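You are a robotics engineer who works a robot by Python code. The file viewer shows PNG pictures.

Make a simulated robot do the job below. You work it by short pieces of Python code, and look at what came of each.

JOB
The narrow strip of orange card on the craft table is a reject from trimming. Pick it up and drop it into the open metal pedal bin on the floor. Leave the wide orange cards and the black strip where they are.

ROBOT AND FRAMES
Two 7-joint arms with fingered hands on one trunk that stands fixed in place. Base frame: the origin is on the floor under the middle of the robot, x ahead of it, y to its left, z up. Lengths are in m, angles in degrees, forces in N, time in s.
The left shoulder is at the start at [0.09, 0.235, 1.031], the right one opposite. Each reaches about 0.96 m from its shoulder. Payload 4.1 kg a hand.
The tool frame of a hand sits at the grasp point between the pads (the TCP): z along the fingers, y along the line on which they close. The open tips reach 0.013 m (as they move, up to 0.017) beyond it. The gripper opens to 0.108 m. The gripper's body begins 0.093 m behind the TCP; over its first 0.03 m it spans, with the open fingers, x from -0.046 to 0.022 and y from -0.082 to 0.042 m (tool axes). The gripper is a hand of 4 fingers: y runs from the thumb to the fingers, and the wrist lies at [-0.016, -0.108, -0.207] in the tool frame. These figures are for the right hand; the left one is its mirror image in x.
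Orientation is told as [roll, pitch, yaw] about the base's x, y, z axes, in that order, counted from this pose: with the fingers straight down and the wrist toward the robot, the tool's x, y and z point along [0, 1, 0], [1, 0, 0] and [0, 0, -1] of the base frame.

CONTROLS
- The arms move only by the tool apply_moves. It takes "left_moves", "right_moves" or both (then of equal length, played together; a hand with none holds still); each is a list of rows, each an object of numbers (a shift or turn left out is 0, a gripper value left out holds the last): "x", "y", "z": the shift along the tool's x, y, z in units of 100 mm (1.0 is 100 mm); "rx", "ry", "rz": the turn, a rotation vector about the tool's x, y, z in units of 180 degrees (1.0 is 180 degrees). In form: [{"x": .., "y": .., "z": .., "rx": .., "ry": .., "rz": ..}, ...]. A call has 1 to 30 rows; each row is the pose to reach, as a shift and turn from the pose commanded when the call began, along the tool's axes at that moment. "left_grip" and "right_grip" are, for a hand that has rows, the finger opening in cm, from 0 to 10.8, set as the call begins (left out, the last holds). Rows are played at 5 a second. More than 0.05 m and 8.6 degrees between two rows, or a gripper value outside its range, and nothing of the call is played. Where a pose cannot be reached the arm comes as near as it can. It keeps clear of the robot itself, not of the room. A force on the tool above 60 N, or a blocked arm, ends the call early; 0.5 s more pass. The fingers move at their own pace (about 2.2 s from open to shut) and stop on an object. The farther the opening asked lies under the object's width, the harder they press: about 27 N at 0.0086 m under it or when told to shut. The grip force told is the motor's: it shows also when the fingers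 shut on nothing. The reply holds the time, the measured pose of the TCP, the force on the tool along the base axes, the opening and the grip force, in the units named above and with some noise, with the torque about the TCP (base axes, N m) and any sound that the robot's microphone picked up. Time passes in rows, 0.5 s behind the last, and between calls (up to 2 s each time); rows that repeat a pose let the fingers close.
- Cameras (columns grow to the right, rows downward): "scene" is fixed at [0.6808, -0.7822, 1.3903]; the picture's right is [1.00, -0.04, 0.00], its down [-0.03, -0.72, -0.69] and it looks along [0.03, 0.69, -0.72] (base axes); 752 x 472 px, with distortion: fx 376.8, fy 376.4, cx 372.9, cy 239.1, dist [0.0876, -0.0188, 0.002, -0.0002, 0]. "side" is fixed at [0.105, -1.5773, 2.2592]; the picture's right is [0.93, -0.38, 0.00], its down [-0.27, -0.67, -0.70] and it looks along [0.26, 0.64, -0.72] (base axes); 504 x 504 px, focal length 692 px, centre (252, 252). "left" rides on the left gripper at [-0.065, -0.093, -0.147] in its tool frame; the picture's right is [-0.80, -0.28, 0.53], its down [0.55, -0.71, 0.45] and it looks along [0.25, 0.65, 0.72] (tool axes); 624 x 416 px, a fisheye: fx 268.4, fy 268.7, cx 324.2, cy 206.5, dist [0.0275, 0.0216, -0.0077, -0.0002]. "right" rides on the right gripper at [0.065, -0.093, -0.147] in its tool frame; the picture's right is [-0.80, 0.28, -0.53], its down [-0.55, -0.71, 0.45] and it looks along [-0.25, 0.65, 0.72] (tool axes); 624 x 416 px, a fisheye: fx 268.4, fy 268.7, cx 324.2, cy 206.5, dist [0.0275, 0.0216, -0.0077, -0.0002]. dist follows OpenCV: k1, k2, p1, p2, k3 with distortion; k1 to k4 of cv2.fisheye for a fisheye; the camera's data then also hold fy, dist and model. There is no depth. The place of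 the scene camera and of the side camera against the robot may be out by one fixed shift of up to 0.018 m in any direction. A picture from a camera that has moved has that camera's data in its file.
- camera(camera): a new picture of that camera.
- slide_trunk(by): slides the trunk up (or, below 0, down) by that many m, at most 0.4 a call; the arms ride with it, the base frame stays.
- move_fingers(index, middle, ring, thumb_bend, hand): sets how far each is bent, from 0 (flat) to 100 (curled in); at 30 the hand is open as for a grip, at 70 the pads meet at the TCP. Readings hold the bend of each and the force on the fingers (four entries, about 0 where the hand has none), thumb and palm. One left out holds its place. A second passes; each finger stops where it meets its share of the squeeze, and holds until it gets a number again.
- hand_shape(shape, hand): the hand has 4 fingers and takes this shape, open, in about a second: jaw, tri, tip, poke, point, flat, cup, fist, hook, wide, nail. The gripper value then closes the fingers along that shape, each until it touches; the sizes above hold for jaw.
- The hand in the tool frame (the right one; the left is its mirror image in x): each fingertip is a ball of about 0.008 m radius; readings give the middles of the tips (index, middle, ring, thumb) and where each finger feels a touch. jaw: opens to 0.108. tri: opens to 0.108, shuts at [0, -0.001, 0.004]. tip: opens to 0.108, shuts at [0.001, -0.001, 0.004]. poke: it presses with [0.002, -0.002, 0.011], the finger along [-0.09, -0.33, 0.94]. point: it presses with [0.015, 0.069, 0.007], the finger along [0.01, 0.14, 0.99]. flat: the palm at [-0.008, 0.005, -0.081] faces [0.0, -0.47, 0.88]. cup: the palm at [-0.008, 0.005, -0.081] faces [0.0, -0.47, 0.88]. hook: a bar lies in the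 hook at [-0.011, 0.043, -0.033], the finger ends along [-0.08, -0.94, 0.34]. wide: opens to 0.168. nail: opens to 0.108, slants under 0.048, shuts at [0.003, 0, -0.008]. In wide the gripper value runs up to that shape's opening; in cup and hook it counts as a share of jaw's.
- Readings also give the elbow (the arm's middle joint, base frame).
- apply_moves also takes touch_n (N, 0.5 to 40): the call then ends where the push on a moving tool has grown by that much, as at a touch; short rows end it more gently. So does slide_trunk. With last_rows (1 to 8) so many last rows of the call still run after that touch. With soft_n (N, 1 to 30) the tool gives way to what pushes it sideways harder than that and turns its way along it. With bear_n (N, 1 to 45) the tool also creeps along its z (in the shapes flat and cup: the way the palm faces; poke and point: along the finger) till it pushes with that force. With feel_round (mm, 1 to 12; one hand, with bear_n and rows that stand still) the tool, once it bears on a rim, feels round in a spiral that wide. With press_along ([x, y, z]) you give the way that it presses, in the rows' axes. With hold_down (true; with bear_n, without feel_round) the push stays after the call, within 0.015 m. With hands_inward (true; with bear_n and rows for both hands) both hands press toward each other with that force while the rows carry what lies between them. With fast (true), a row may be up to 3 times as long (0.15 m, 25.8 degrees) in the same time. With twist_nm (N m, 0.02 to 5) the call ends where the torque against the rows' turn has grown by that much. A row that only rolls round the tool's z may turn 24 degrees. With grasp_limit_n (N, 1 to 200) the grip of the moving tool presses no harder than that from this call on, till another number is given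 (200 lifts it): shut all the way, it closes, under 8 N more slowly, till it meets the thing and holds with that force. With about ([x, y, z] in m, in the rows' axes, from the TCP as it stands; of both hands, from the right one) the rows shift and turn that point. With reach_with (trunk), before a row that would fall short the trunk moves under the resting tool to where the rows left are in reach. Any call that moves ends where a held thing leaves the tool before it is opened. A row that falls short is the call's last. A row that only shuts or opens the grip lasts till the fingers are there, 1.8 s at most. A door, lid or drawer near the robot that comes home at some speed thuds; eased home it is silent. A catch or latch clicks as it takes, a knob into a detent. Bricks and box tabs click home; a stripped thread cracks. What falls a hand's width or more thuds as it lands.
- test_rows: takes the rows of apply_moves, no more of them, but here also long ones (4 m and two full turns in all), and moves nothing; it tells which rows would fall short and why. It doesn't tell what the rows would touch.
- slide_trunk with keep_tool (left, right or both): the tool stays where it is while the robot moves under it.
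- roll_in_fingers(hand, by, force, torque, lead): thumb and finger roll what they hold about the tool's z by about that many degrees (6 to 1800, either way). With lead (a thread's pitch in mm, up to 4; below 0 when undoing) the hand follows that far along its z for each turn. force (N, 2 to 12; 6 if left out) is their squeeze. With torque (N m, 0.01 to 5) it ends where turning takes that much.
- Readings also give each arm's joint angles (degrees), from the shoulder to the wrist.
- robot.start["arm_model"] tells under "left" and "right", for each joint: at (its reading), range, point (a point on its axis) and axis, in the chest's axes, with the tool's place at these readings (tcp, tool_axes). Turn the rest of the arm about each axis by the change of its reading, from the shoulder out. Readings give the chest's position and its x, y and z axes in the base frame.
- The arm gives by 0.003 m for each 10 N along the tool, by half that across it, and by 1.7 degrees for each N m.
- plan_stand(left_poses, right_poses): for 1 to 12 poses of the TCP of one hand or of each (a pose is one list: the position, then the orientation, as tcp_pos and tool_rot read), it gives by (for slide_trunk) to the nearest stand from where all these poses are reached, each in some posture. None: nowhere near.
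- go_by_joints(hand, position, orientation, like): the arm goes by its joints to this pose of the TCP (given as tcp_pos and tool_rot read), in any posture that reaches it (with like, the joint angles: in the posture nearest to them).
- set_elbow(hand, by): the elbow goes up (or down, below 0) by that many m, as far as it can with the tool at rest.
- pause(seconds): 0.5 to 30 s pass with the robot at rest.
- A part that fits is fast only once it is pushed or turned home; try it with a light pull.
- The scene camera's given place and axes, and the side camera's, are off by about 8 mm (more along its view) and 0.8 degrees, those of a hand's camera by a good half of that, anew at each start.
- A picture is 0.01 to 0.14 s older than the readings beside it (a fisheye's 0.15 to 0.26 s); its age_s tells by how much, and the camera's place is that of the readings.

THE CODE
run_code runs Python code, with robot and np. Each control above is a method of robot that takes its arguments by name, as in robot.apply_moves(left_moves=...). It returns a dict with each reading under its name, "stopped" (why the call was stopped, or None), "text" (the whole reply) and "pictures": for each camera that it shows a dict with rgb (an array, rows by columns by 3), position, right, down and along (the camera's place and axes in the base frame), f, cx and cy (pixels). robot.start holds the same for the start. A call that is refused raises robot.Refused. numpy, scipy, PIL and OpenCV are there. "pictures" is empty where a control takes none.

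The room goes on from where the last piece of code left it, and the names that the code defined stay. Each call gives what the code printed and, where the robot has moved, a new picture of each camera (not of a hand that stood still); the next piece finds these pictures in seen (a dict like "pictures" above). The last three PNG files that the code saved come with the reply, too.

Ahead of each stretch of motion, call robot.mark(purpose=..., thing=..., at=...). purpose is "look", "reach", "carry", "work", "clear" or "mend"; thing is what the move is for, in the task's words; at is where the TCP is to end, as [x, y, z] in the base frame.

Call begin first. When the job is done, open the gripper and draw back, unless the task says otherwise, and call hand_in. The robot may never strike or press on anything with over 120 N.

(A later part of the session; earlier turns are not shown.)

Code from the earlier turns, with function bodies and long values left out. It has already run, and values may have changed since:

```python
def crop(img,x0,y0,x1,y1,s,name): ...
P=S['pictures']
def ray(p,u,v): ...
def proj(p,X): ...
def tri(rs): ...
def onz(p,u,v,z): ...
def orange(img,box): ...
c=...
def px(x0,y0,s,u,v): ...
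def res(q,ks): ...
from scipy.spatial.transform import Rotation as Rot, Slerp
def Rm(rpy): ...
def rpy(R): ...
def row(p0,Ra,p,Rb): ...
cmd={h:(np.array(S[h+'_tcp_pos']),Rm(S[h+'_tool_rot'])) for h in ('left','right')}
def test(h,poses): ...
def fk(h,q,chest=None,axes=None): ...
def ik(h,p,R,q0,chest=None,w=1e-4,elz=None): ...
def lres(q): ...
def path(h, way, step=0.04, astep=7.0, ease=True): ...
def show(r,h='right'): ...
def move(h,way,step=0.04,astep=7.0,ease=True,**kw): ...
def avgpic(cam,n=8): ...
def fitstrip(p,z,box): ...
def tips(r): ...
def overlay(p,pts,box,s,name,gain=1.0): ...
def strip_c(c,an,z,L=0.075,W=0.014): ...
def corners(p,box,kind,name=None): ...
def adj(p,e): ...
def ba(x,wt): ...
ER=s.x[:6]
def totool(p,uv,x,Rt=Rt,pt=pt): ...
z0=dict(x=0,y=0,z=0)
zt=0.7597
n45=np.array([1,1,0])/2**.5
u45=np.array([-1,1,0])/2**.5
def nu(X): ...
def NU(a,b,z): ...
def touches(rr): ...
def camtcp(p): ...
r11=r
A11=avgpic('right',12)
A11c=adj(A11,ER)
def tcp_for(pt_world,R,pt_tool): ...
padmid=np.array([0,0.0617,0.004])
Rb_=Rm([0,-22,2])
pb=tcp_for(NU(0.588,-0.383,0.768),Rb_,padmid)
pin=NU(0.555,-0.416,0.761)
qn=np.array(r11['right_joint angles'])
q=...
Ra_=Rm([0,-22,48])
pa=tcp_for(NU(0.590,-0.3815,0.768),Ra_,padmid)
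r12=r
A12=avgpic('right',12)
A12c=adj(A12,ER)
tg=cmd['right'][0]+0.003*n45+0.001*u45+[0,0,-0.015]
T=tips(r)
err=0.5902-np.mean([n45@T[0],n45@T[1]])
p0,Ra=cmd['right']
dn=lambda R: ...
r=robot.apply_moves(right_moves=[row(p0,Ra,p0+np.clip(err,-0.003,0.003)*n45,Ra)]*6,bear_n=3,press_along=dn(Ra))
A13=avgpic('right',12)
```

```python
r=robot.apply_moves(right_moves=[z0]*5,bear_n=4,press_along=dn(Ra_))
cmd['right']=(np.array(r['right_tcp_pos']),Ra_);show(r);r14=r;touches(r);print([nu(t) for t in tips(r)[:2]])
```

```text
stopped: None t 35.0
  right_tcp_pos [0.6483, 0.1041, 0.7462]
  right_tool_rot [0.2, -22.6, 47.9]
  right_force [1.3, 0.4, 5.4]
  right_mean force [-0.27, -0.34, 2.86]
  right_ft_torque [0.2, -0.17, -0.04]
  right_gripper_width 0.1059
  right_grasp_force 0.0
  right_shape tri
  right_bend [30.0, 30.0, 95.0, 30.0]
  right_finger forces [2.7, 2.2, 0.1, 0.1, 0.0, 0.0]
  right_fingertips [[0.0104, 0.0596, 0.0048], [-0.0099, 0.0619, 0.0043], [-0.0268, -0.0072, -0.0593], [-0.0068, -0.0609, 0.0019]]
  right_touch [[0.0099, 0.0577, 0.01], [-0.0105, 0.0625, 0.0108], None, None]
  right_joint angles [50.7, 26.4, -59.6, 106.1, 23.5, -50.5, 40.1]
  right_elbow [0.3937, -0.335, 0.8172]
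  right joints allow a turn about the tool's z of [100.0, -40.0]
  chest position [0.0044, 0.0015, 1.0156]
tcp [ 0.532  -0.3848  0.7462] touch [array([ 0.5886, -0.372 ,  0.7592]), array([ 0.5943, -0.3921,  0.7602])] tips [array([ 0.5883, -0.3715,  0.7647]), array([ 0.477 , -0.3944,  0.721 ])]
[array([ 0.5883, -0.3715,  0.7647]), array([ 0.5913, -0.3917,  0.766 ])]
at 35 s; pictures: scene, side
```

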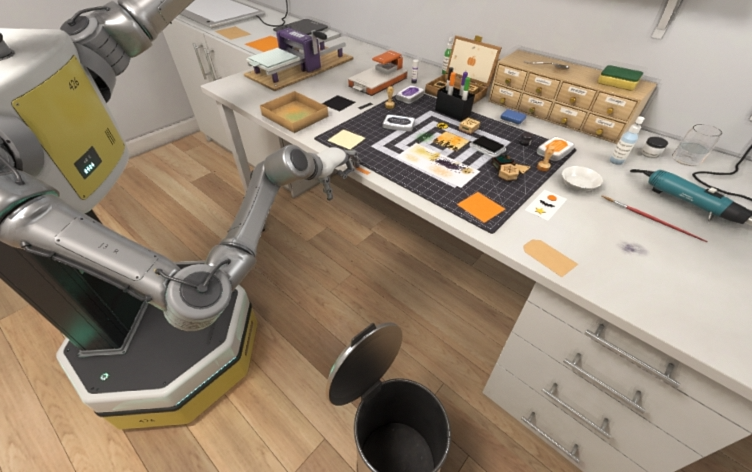

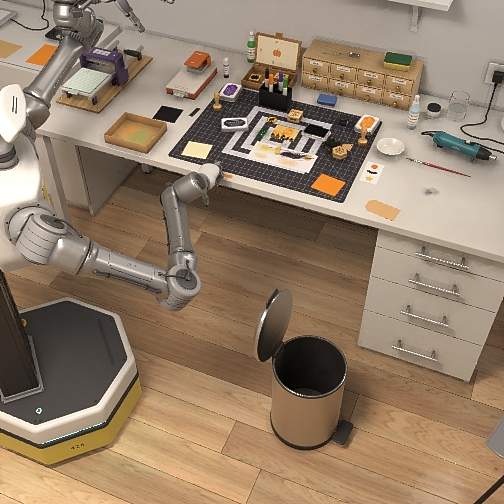

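```python
def swivel(ang,shift,nrow,piv,bear=4):
    p0,Ra=cmd['right'];rows=[]
    for i in range(1,nrow+1):
        s=i/nrow;Z=Rot.from_euler('z',ang*s,degrees=True).as_matrix()
        rows.append(row(p0,Ra,piv+Z@(p0-piv)+shift*s,Z@Ra))
    r=robot.apply_moves(right_moves=rows,bear_n=bear,press_along=dn(Ra))
    cmd['right']=(np.array(r['right_tcp_pos']),Z@Ra);return r
piv=NU(0.5905,-0.3818,0.76)
robot.mark(purpose='work',thing='narrow strip of orange card',at=[0.636,0.128,0.746])
r=swivel(-28,-0.001*n45,7,piv);show(r);touches(r);r15=r
A15=avgpic('right',12)
overlay(adj(A15,ER),[],(290,160,390,260),10,'a.png',1.5)
overlay(avgpic('scene',8),[],(330,135,390,190),14,'b.png',1.0)
overlay(avgpic('side',8),[],(200,150,250,190),18,'c.png',1.0)
```

```text
stopped: None t 36.9
  right_tcp_pos [0.6303, 0.1273, 0.7469]
  right_tool_rot [0.4, -22.5, 20.0]
  right_force [0.7, 1.3, 4.4]
  right_ft_torque [0.0, -0.26, 0.06]
  right_gripper_width 0.105
  right_grasp_force 0.0
  right_shape tri
  right_bend [30.0, 30.0, 95.0, 31.0]
  right_finger forces [0.7, 3.6, 0.0, 0.0, 0.0, 0.1]
  right_fingertips [[0.0094, 0.0618, 0.0038], [-0.0088, 0.0626, 0.0037], [-0.0268, -0.0072, -0.0593], [-0.0068, -0.0609, 0.0019]]
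  right_touch [[0.0087, 0.0581, 0.0093], [-0.0107, 0.0654, 0.0122], None, None]
  right_joint angles [46.0, 10.8, -59.4, 103.7, -4.0, -78.0, 60.2]
  right_elbow [0.3673, -0.2453, 0.7668]
  right joints allow a turn about the tool's z of [60.0, -250.0]
  chest position [0.0029, 0.0002, 1.0174]
tcp [ 0.5357 -0.3557  0.7469] touch [array([ 0.5913, -0.3719,  0.7606]), array([ 0.5902, -0.3928,  0.7606])] tips [array([ 0.5927, -0.3719,  0.7671]), array([ 0.4825, -0.3384,  0.7218])]
at 37 s; pictures: scene, right, side, a.png, b.png, c.png
```

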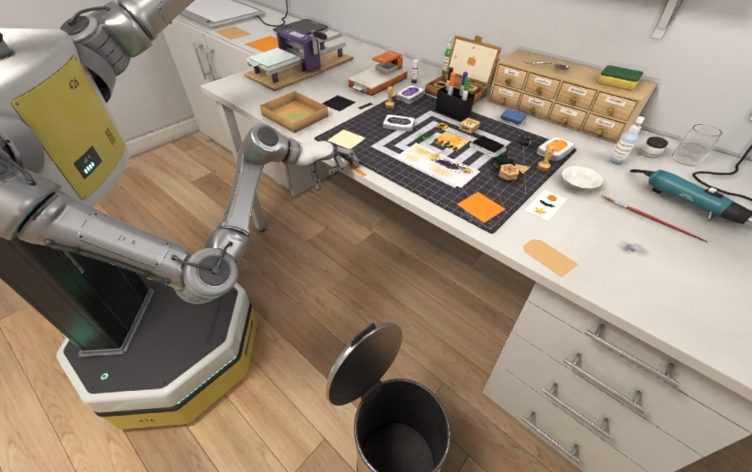

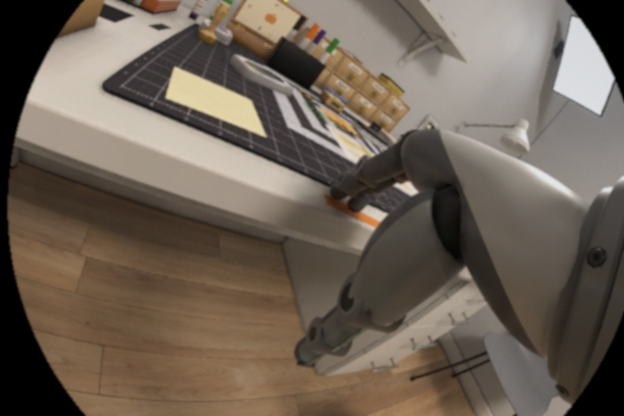

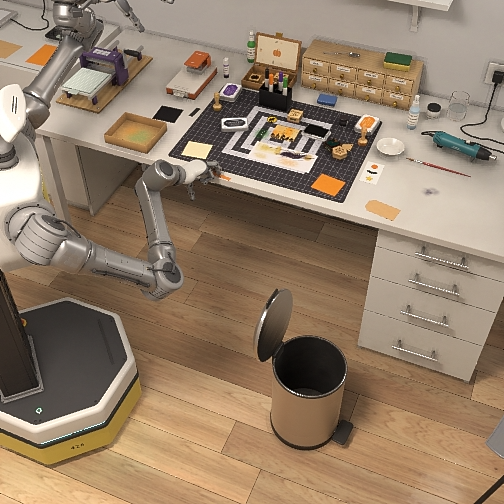

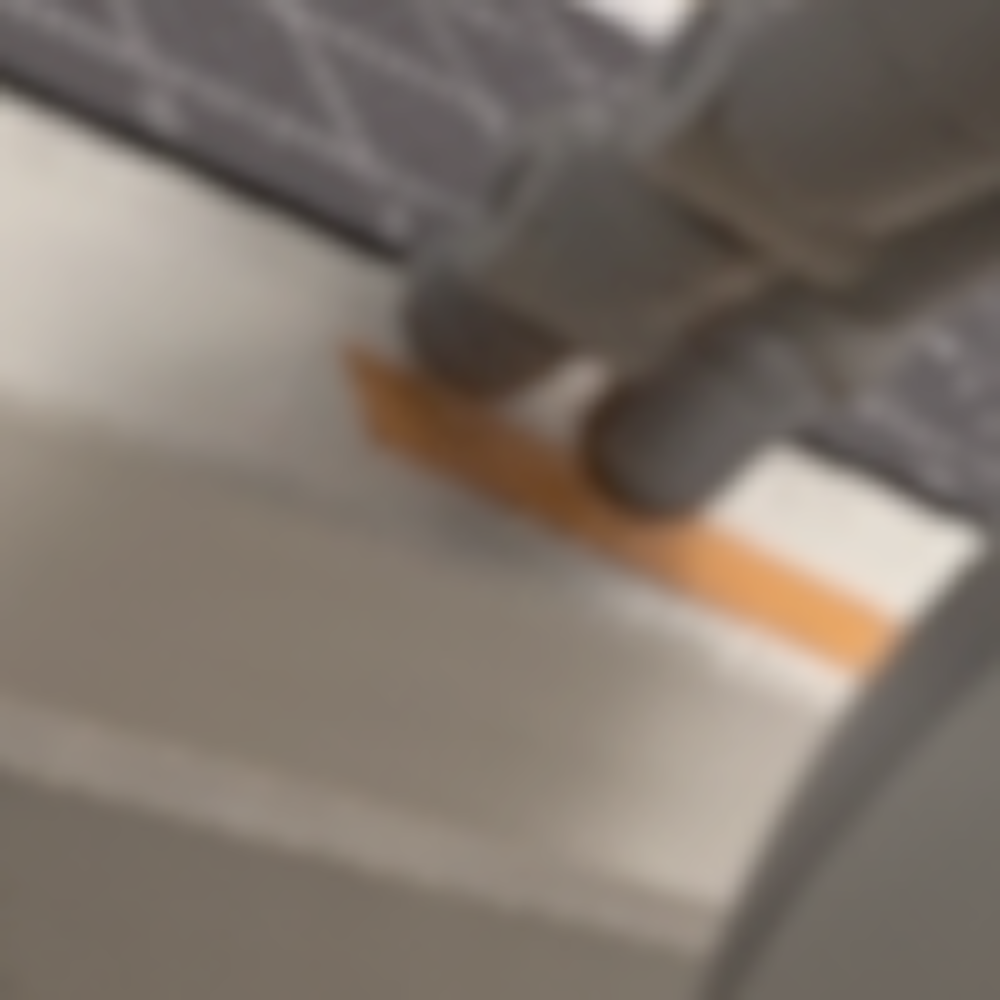

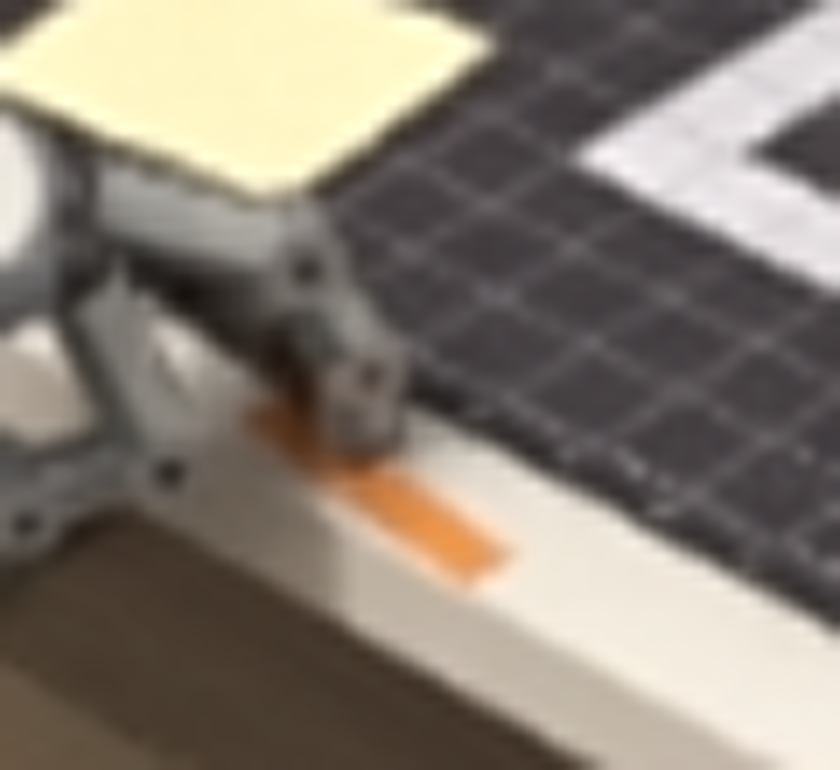

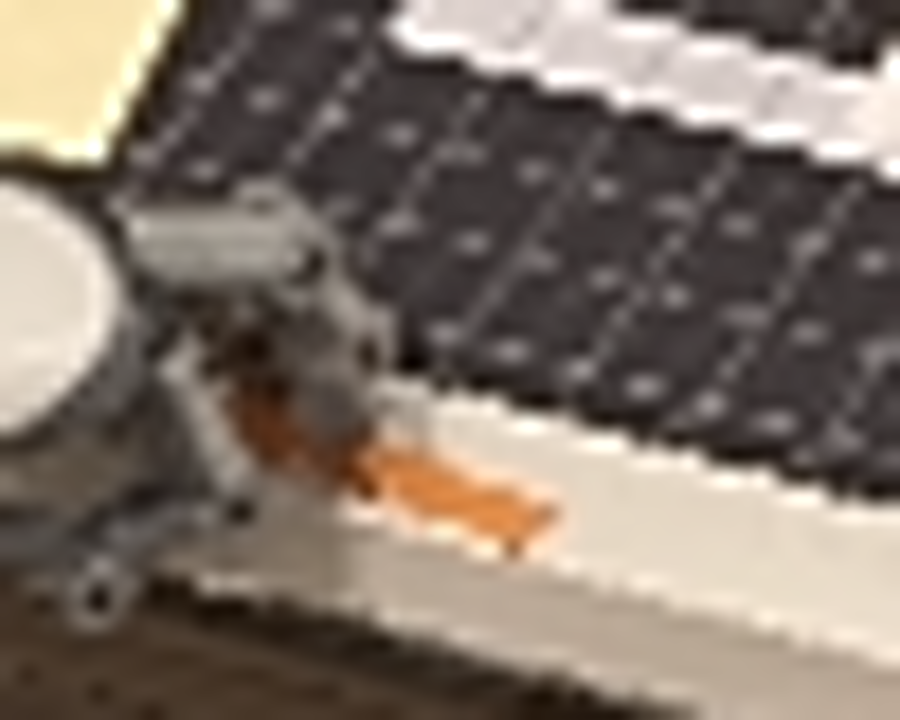

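```python
A15c=adj(A15,ER)
for nm,q in dict(BL=(338,343),FL=(375,445),F2=(858,682),B2=(905,620),m1=(10,95),m2=(390,266),m3=(975,528),e1=(50,422),e2=(400,528),e3=(800,712)).items():
    print(nm,nu(onz(A15c,*px(290,160,10,*q),zt)))
# scene camera: tie it to the hand camera's frame through the start picture of the strip
sp15=avgpic('scene',16)
SC=P['scene']
ref=np.array([0.7000,0.1342,zt]);duv=np.array(c['scene'])-proj(SC,ref)[0];print('scene px offset',duv)
def scn(u_,v_): return onz(SC,u_-duv[0],v_-duv[1],zt)
for nm,q in dict(FLs=(385,364),BLs=(407,342),BRs=(568,420),FRs=(545,442),e=(600,505),m=(640,420)).items(): print('start',nm,nu(scn(*px(300,120,8,*q))))
for nm,q in dict(FL=(243,418),BR=(518,552),FR=(468,588),F2=(335,488),B2=(385,465),e=(600,660),m=(630,515)).items(): print(nm,nu(scn(*px(330,135,14,*q))))
print([nu(t) for t in tips(r15)[:2]])
```

```text
BL [ 0.5959 -0.3623  0.7597]
FL [ 0.5828 -0.3612  0.7597]
F2 [ 0.5749 -0.4156  0.7597]
B2 [ 0.5883 -0.4316  0.7597]
m1 [ 0.6136 -0.334   0.7597]
m2 [ 0.6128 -0.3748  0.7597]
m3 [ 0.6129 -0.4609  0.7597]
e1 [ 0.5702 -0.3269  0.7597]
e2 [ 0.5728 -0.3597  0.7597]
e3 [ 0.5673 -0.4028  0.7597]
scene px offset [-7.7201  5.7151]
start FLs [ 0.5802 -0.3643  0.7597]
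start BLs [ 0.5957 -0.3604  0.7597]
start BRs [ 0.5996 -0.4366  0.7597]
start FRs [ 0.5843 -0.4395  0.7597]
start e [ 0.57   -0.4783  0.7597]
start m [ 0.617  -0.4555  0.7597]
FL [ 0.581  -0.3602  0.7597]
BR [ 0.5851 -0.4344  0.7597]
FR [ 0.5692 -0.4353  0.7597]
F2 [ 0.576  -0.3917  0.7597]
B2 [ 0.5889 -0.3936  0.7597]
e [ 0.5694 -0.4708  0.7597]
m [ 0.61   -0.4426  0.7597]
[array([ 0.5927, -0.3719,  0.7671]), array([ 0.5857, -0.3887,  0.7674])]
at 37 s; pictures: none, as the robot has not moved
```

```python
th=np.radians(8.7);Lend=NU(0.5885,-0.361,0)
sdir=lambda th:-np.cos(th)*u45-np.sin(th)*n45
padmid=np.array([0.0,0.0618,0.0038])
Rc=Rm([0,-32,45-8.7]);pm=Lend+0.0215*sdir(th)+[0,0,0.769]
pc=tcp_for(pm,Rc,padmid);print(pc,nu(pm))
robot.mark(purpose='mend',thing='narrow strip of orange card',at=[float(v) for v in pc-[0,0,0.002]])
p0,Ra=cmd['right']
pm0=p0+Ra@padmid;sl=Slerp([0,1],Rot.from_matrix([Ra,Rc]))
rows=[]
for s,dz in ((0,0.005),(0.25,0.006),(0.55,0.006),(0.85,0.004),(1,0.001)):
    R=sl(s).as_matrix();rows.append(row(p0,Ra,tcp_for(pm0+(pm-pm0)*s+[0,0,dz],R,padmid),R))
r=robot.apply_moves(right_moves=rows)
print([nu(t) for t in tips(r)[:2]],r['right_finger forces'],r['right_tool_rot'])
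cmd['right']=(np.array(r['right_tcp_pos']),Rc)
r=robot.apply_moves(right_moves=[z0]*6,bear_n=4,press_along=dn(Rc))
cmd['right']=(np.array(r['right_tcp_pos']),Rc);show(r);r16=r;touches(r);print([nu(t) for t in tips(r)[:2]])
overlay(avgpic('scene',8),[],(330,135,390,190),14,'b.png',1.0)
overlay(avgpic('right',8),[],(290,160,390,260),10,'a.png',1.5)
```

```text
[0.6403 0.1113 0.7395] [ 0.5852 -0.3823  0.769 ]
[array([ 0.5864, -0.3715,  0.7672]), array([ 0.5847, -0.3903,  0.7678])] [0.4, 0.3, 0.0, 0.1, 0.1, 0.0] [0.0, -32.4, 36.4]
stopped: None t 40.1
  right_tcp_pos [0.6414, 0.1132, 0.7362]
  right_tool_rot [0.0, -32.7, 36.4]
  right_force [-1.1, 0.3, 4.6]
  right_mean force [-0.29, -0.08, 2.59]
  right_ft_torque [0.14, -0.2, 0.02]
  right_gripper_width 0.1057
  right_grasp_force 0.2
  right_shape tri
  right_bend [30.0, 30.0, 95.0, 31.0]
  right_finger forces [2.0, 2.1, 0.1, 0.0, 0.0, 0.0]
  right_fingertips [[0.0086, 0.0617, 0.0046], [-0.0093, 0.0629, 0.0039], [-0.0268, -0.0072, -0.0593], [-0.0068, -0.0609, 0.0019]]
  right_touch [[0.0086, 0.0578, 0.0096], [-0.0101, 0.0592, 0.0087], None, None]
  right_joint angles [41.6, 21.0, -60.2, 105.3, -4.5, -51.0, 55.0]
  right_elbow [0.3526, -0.3162, 0.7577]
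  right joints allow a turn about the tool's z of [60.0, -200.0]
  chest position [0.0032, -0.0002, 1.0173]
tcp [ 0.5336 -0.3735  0.7362] touch [array([ 0.5881, -0.373 ,  0.7593]), array([ 0.586 , -0.3916,  0.7609])] tips [array([ 0.5887, -0.3731,  0.7657]), array([ 0.4829, -0.3727,  0.7017])]
[array([ 0.5887, -0.3731,  0.7657]), array([ 0.5866, -0.3909,  0.7669])]
at 40 s; pictures: scene, right, side, b.png, a.png
```

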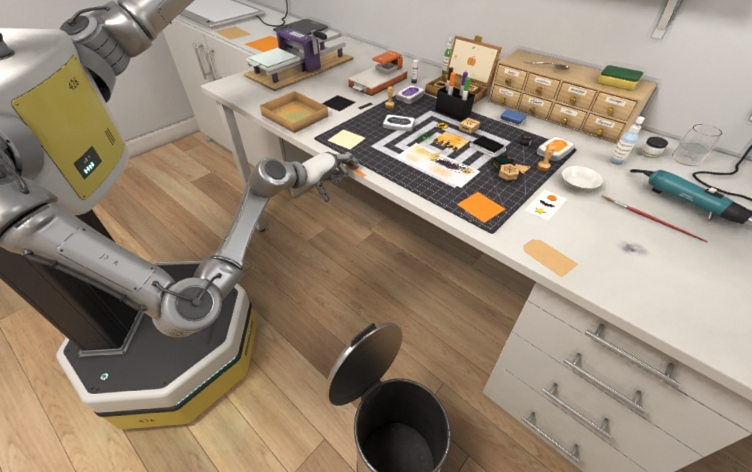

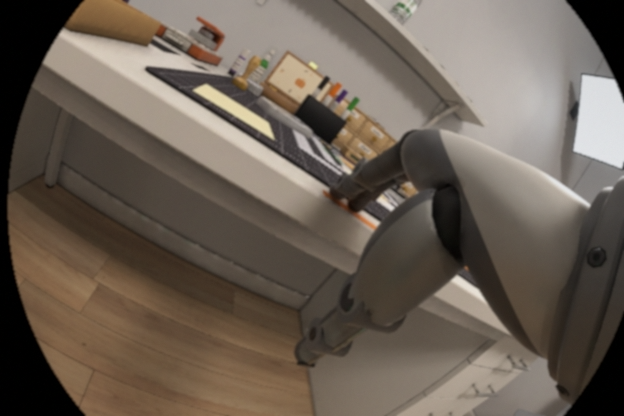

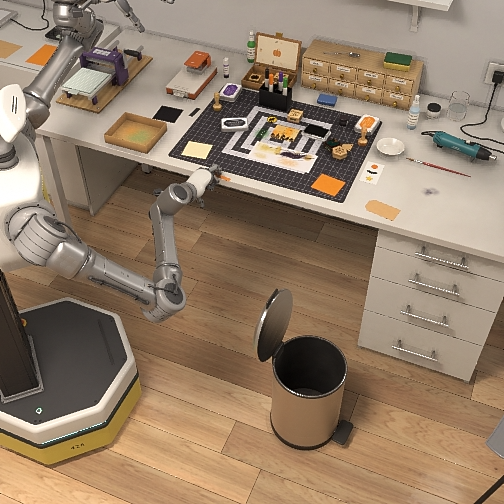

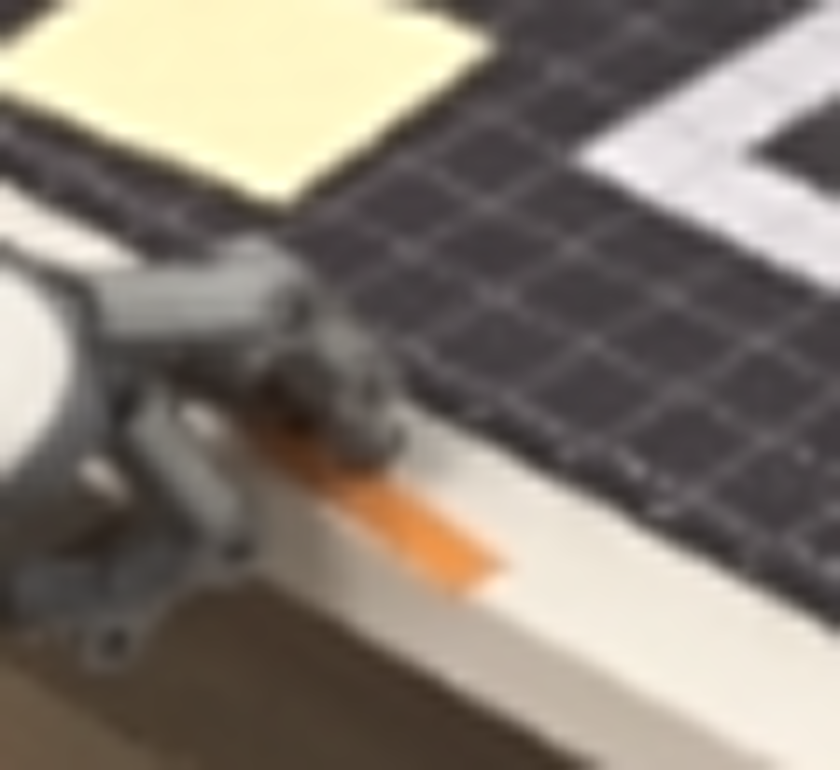

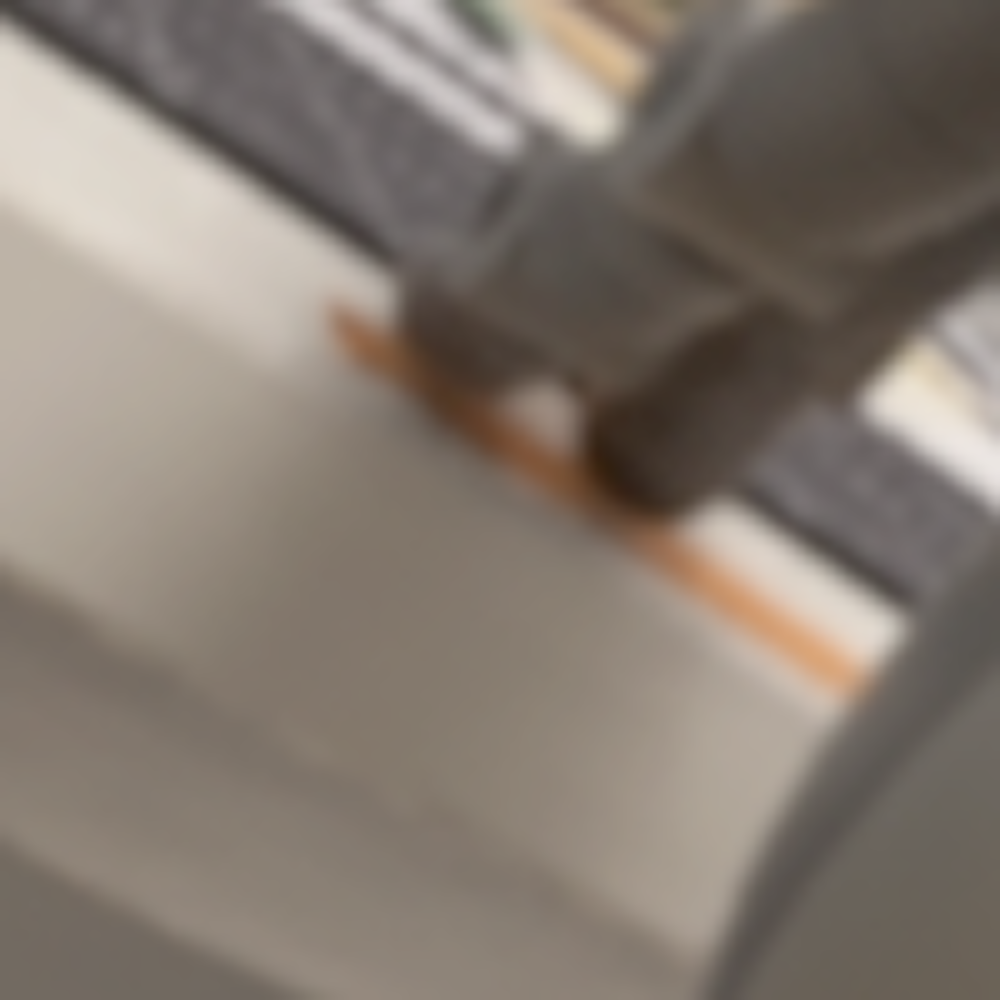

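```python
for nm,q in dict(FL=(245,425),BR=(510,565),FR=(458,600)).items(): print(nm,nu(scn(*px(330,135,14,*q))))
robot.mark(purpose='work',thing='narrow strip of orange card',at=[0.641,0.127,0.736])
r=swivel(-7,0.0135*n45,5,NU(0.588,-0.361,0.76));show(r);touches(r);r17=r
sp=avgpic('scene',12)
overlay(sp,[],(330,135,390,190),14,'b.png',1.0)
overlay(avgpic('right',8),[],(290,160,390,260),10,'a.png',1.5)
overlay(avgpic('side',8),[],(200,150,250,190),18,'c.png',1.0)
```

```text
FL [ 0.5795 -0.3623  0.7597]
BR [ 0.5807 -0.4362  0.7597]
FR [ 0.5649 -0.4366  0.7597]
stopped: None t 41.6
  right_tcp_pos [0.6445, 0.1256, 0.7377]
  right_tool_rot [0.4, -32.9, 29.1]
  right_force [0.3, -0.7, 8.0]
  right_ft_torque [0.26, -0.32, 0.0]
  right_gripper_width 0.1056
  right_grasp_force 0.1
  right_shape tri
  right_bend [32.0, 31.0, 95.0, 31.0]
  right_finger forces [8.2, 0.3, 0.0, 0.0, 0.0, 0.0]
  right_fingertips [[0.0093, 0.0561, 0.0057], [-0.0091, 0.0601, 0.0051], [-0.0268, -0.0072, -0.0593], [-0.0068, -0.0609, 0.0019]]
  right_touch [[0.0081, 0.0532, 0.0094], None, None, None]
  right_joint angles [40.8, 15.2, -59.4, 102.6, -11.1, -58.1, 58.1]
  right_elbow [0.3439, -0.2812, 0.7476]
  right joints allow a turn about the tool's z of [50.0, -200.0]
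  chest position [0.0023, 0.0011, 1.0165]
tcp [ 0.5445 -0.3669  0.7377] touch [array([ 0.5946, -0.3727,  0.7588])] tips [array([ 0.5953, -0.3717,  0.7634]), array([ 0.4945, -0.3597,  0.703 ])]
at 42 s; pictures: scene, right, side, b.png, a.png, c.png
```

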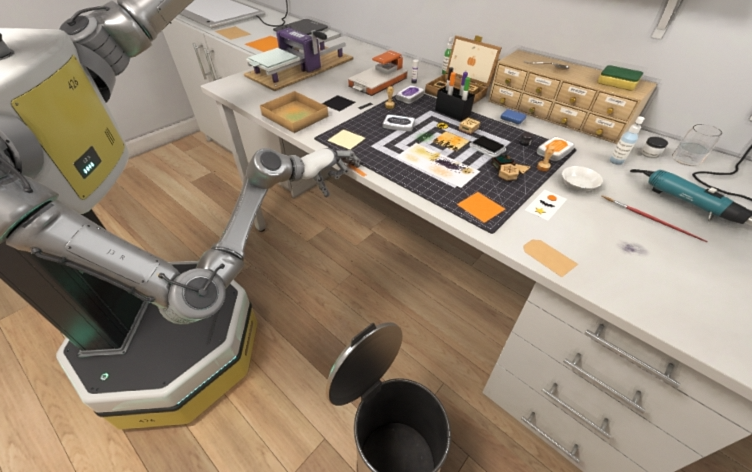

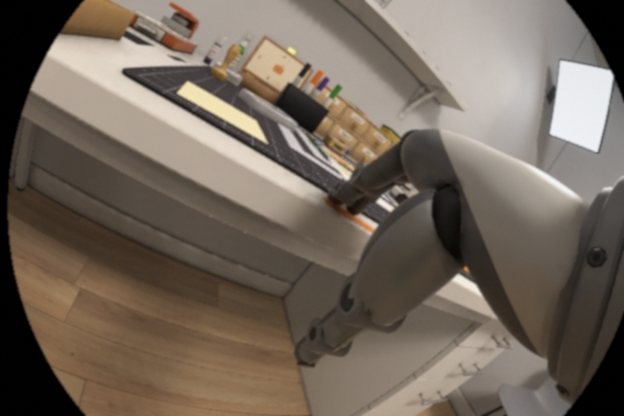

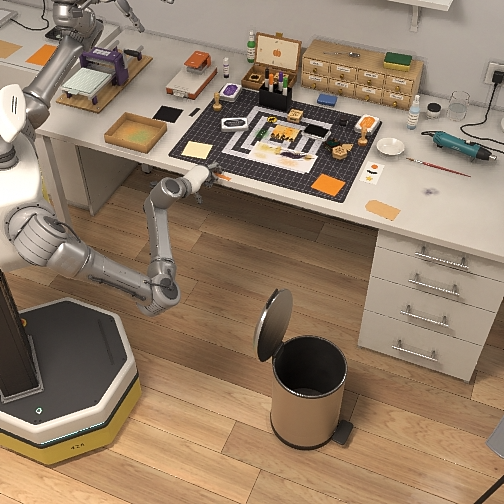

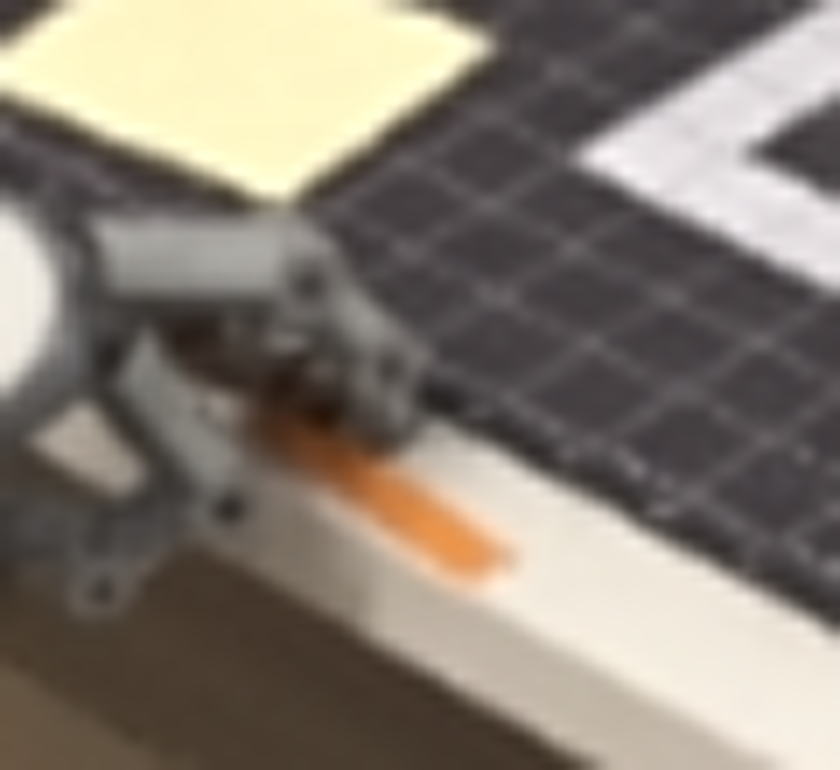

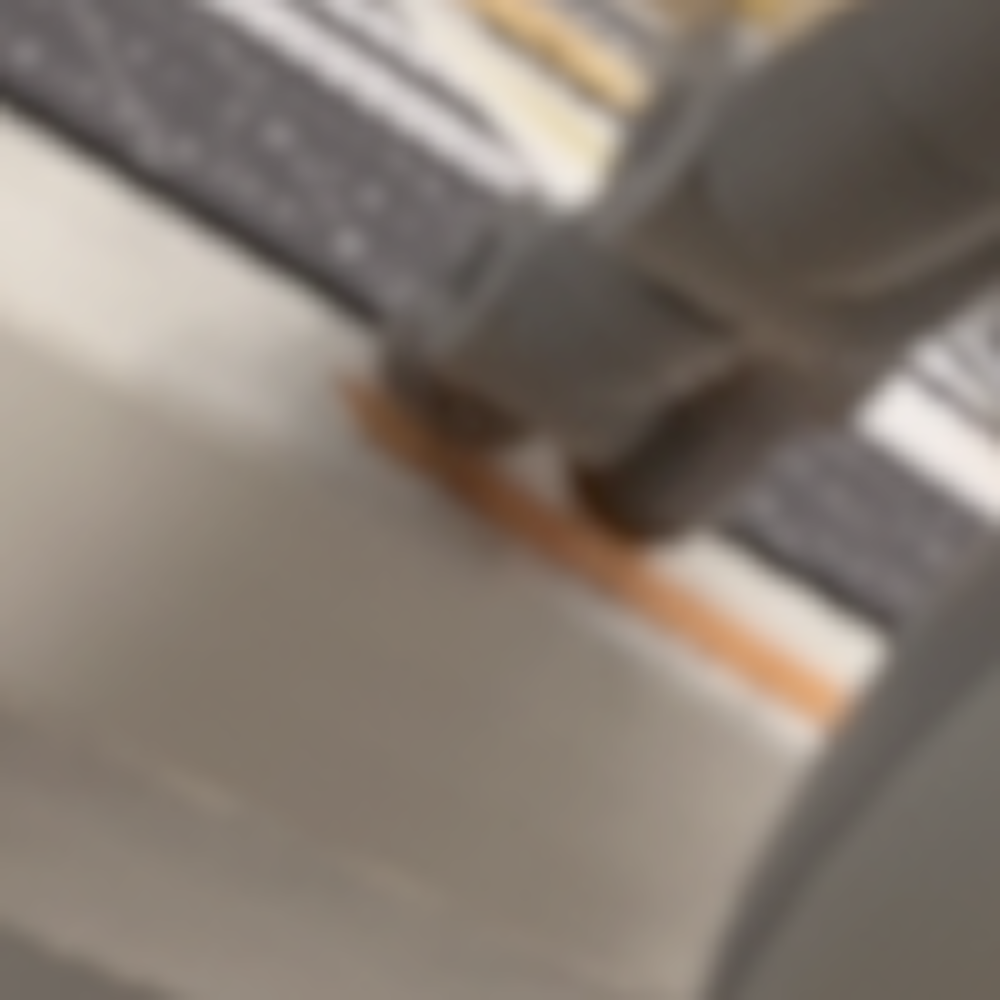

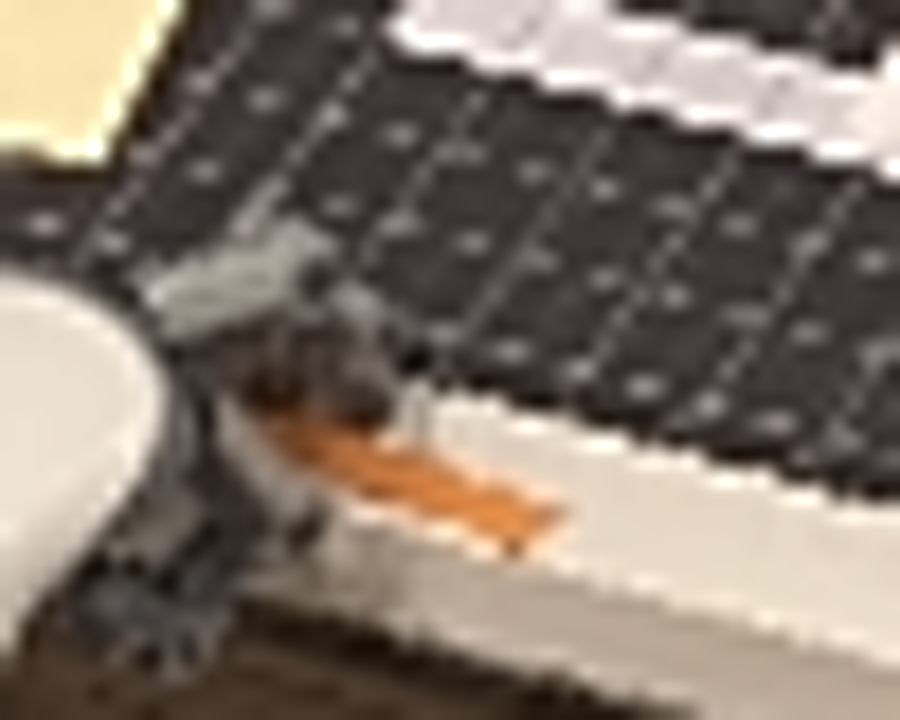

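```python
for nm,q in dict(FL=(255,412),BR=(520,555),FR=(470,590),F2=(350,505),B2=(405,468)).items(): print(nm,nu(scn(*px(330,135,14,*q))))
A17=avgpic('right',12);A17c=adj(A17,ER)
for nm,q in dict(BL=(335,378),FL=(368,432),F2=(822,735),B2=(852,705),m1=(10,108),m2=(370,330),m3=(885,635),e1=(30,335),e2=(300,470),e3=(790,762)).items():
    print(nm,nu(onz(A17c,*px(290,160,10,*q),zt)))
print([nu(t) for t in tips(r17)[:2]])
overlay(A17,[],(310,180,380,240),14,'a.png',1.8)
```

```text
FL [ 0.5843 -0.3605  0.7597]
BR [ 0.5846 -0.4354  0.7597]
FR [ 0.569  -0.436   0.7597]
F2 [ 0.5737 -0.3981  0.7597]
B2 [ 0.5909 -0.3974  0.7597]
BL [ 0.5984 -0.3649  0.7597]
FL [ 0.5895 -0.3652  0.7597]
F2 [ 0.5778 -0.4116  0.7597]
B2 [ 0.5903 -0.4235  0.7597]
m1 [ 0.6212 -0.337   0.7597]
m2 [ 0.6183 -0.3759  0.7597]
m3 [ 0.6193 -0.4473  0.7597]
e1 [ 0.57   -0.3286  0.7597]
e2 [ 0.5725 -0.3526  0.7597]
e3 [ 0.5674 -0.4013  0.7597]
[array([ 0.5953, -0.3717,  0.7634]), array([ 0.5933, -0.3902,  0.766 ])]
at 42 s; pictures: a.png
```

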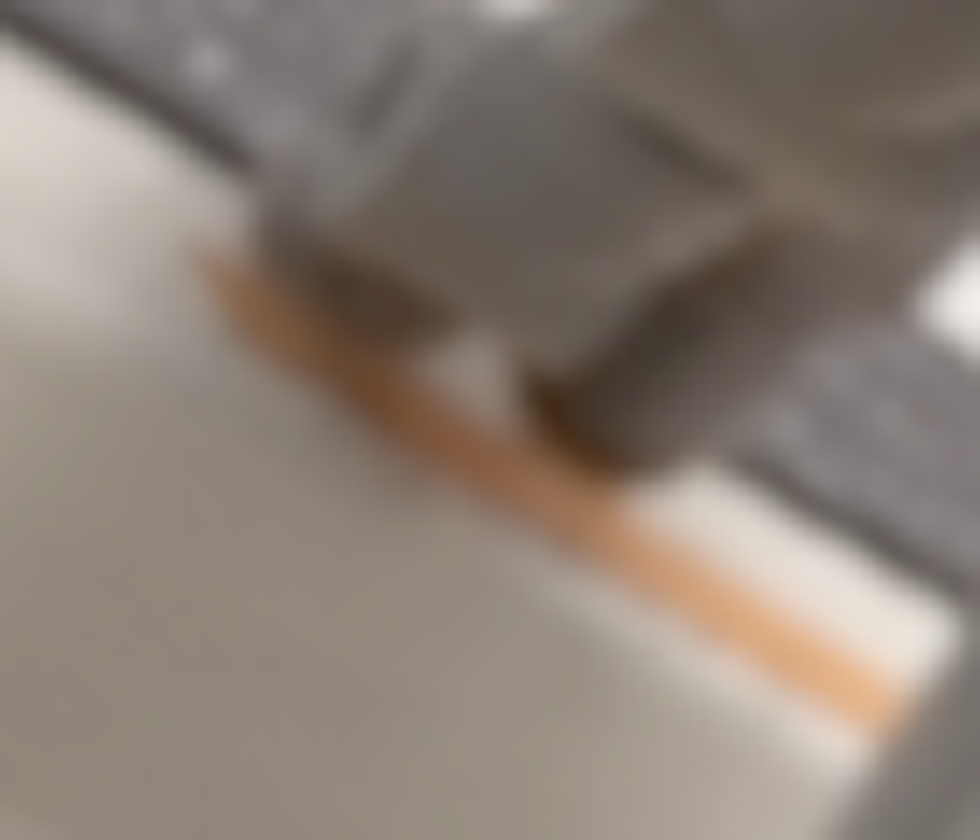

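```python
robot.mark(purpose='work',thing='narrow strip of orange card',at=[0.634,0.133,0.737])
r=swivel(-14,-0.001*n45,5,NU(0.594,-0.356,0.76),bear=3.5);show(r);touches(r);r18=r;print([nu(t) for t in tips(r)[:2]])
overlay(avgpic('scene',12),[],(330,135,390,190),14,'b.png',1.0)
overlay(avgpic('right',8),[],(290,160,390,260),10,'a.png',1.5)
```

```text
stopped: None t 43.1
  right_tcp_pos [0.634, 0.1326, 0.7381]
  right_tool_rot [0.3, -32.2, 15.2]
  right_force [-0.4, 0.3, 1.1]
  right_ft_torque [0.04, -0.06, -0.01]
  right_gripper_width 0.1056
  right_grasp_force 0.0
  right_shape tri
  right_bend [30.0, 29.0, 95.0, 31.0]
  right_finger forces [0.7, 0.9, 0.0, 0.1, 0.1, 0.2]
  right_fingertips [[0.0091, 0.0612, 0.0041], [-0.0087, 0.0633, 0.0042], [-0.0268, -0.0072, -0.0593], [-0.0068, -0.0609, 0.0019]]
  right_touch [[0.0101, 0.0577, 0.0092], [-0.008, 0.059, 0.0096], None, None]
  right_joint angles [38.9, 6.5, -59.4, 99.2, -22.6, -72.4, 63.4]
  right_elbow [0.3308, -0.2251, 0.7275]
  right joints allow a turn about the tool's z of [40.0, -100.0]
  chest position [0.0034, 0.0005, 1.0181]
tcp [ 0.5421 -0.3545  0.7381] touch [array([ 0.5937, -0.3724,  0.7611]), array([ 0.5859, -0.3888,  0.7614])] tips [array([ 0.5934, -0.3734,  0.7673]), array([ 0.4949, -0.3353,  0.704 ])]
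[array([ 0.5934, -0.3734,  0.7673]), array([ 0.5862, -0.3898,  0.7682])]
at 43 s; pictures: scene, right, side, b.png, a.png
```

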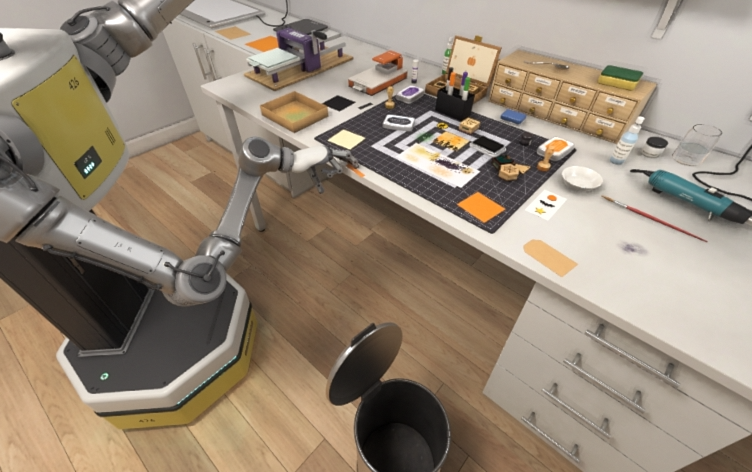

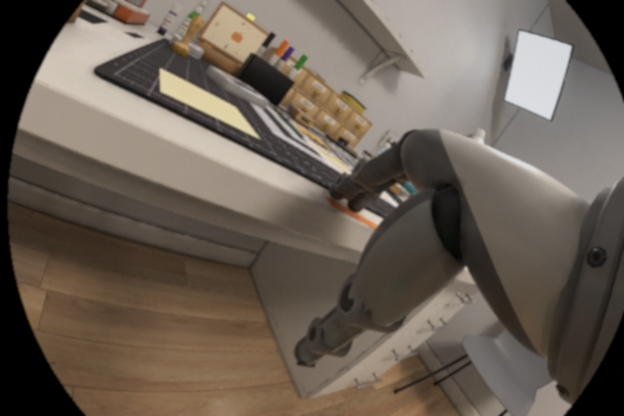

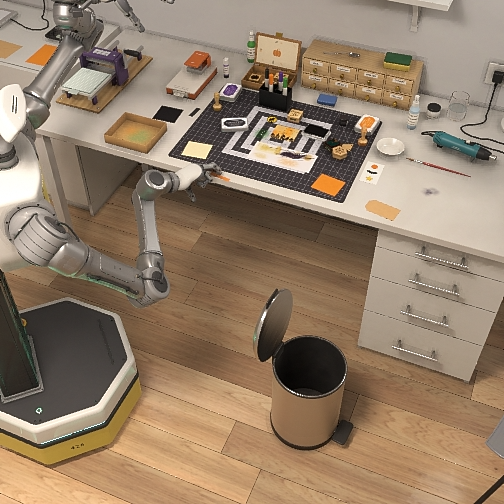

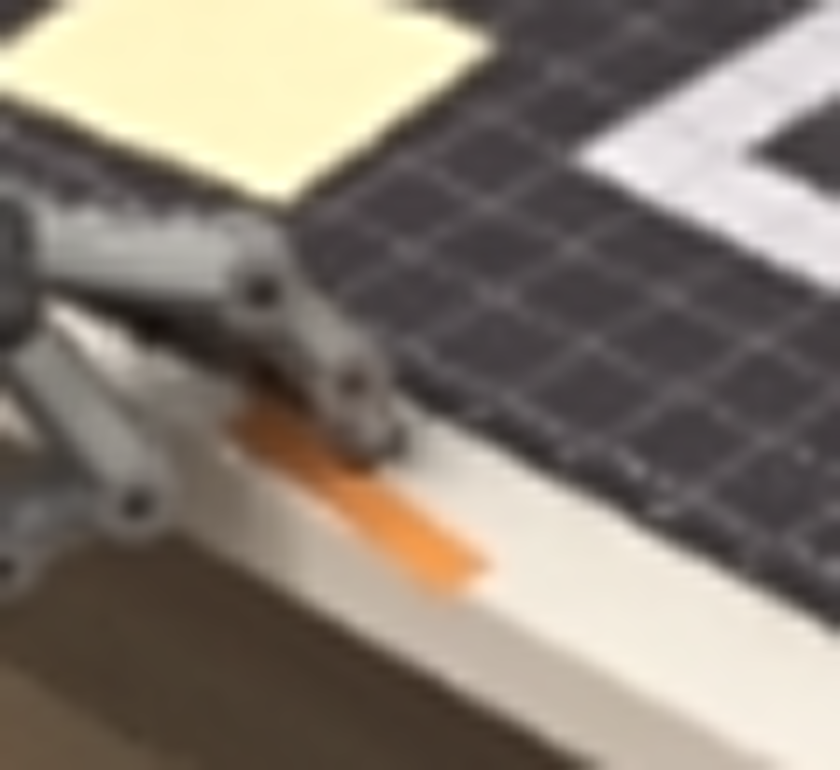

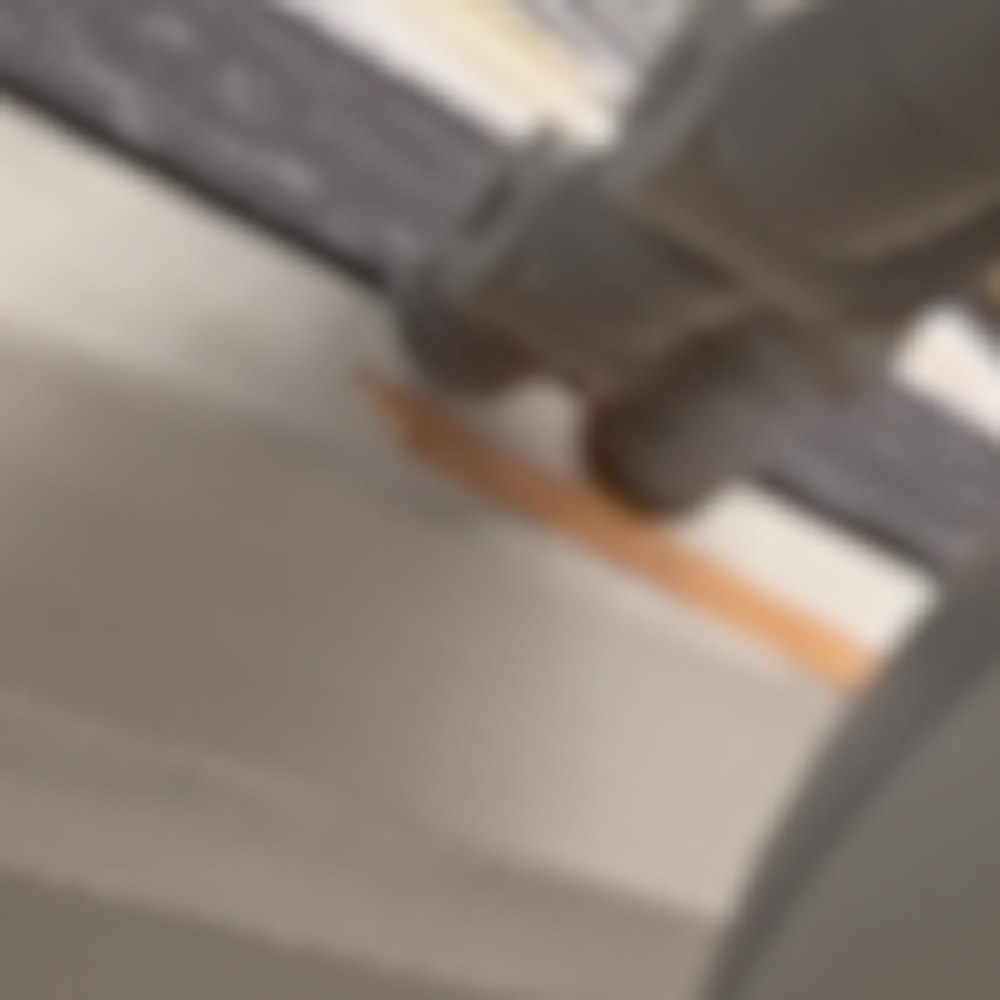

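```python
for nm,q in dict(FL=(224,436),BR=(497,567),FR=(440,602)).items(): print(nm,nu(scn(*px(330,135,14,*q))))
Rd=Rm([0,-6.5,25]);thn=np.array([0.004,-0.026,0.0005])
land=NU(0.5735,-0.368,zt)
pd=tcp_for(land,Rd,thn);print(pd,nu(pd))
robot.mark(purpose='mend',thing='narrow strip of orange card',at=[float(v) for v in pd])
cmd['right']=(np.array(r18['right_tcp_pos']),cmd['right'][1])
p0,Ra=cmd['right']
way=[(p0+[0,0,0.014],Ra),((p0+pd)/2+[0,0,0.032],Rm([0,-18,21])),(pd+[0,0,0.028],Rd)]
r=move('right',way,step=0.018,astep=6)
r=robot.hand_shape(shape='nail',hand='right')
r=move('right',[(pd+[0,0,0.012],Rd)],step=0.006,right_grip=4.4)
show(r);r19=r;touches(r)
A19=avgpic('right',12)
overlay(adj(A19,ER),tips(r)[[0,3]],(260,200,400,340),7,'a.png',1.5)
overlay(avgpic('scene',12),[],(330,135,390,190),14,'b.png',1.0)
```

```text
FL [ 0.5737 -0.3619  0.7597]
BR [ 0.5784 -0.4347  0.7597]
FR [ 0.5619 -0.4344  0.7597]
[0.6908 0.1526 0.7631] [ 0.5964 -0.3806  0.7631]
stopped: None t 47.5
  right_tcp_pos [0.6918, 0.1525, 0.7744]
  right_tool_rot [0.1, -6.7, 25.1]
  right_force [0.1, -0.5, 0.3]
  right_ft_torque [-0.01, 0.0, 0.0]
  right_gripper_width 0.0464
  right_grasp_force 0.0
  right_shape nail
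  right_bend [59.0, 93.0, 95.0, 31.0]
  right_finger forces [0.0, 0.0, 0.0, 0.0, 0.0, 0.0]
  right_fingertips [[-0.0006, 0.0304, -0.0077], [-0.0098, -0.0038, -0.0506], [-0.0268, -0.0072, -0.0593], [-0.0017, -0.0307, -0.0088]]
  right_joint angles [62.9, 9.6, -55.3, 88.0, 25.3, -78.3, 52.0]
  right_elbow [0.4313, -0.2075, 0.8559]
  right joints allow a turn about the tool's z of [90.0, -100.0]
  chest position [0.0038, 0.0006, 1.0173]
tcp [ 0.597  -0.3813  0.7744] touch [] tips [array([ 0.6243, -0.3919,  0.7856]), array([ 0.5668, -0.3722,  0.7796])]
at 48 s; pictures: scene, right, side, a.png, b.png
```

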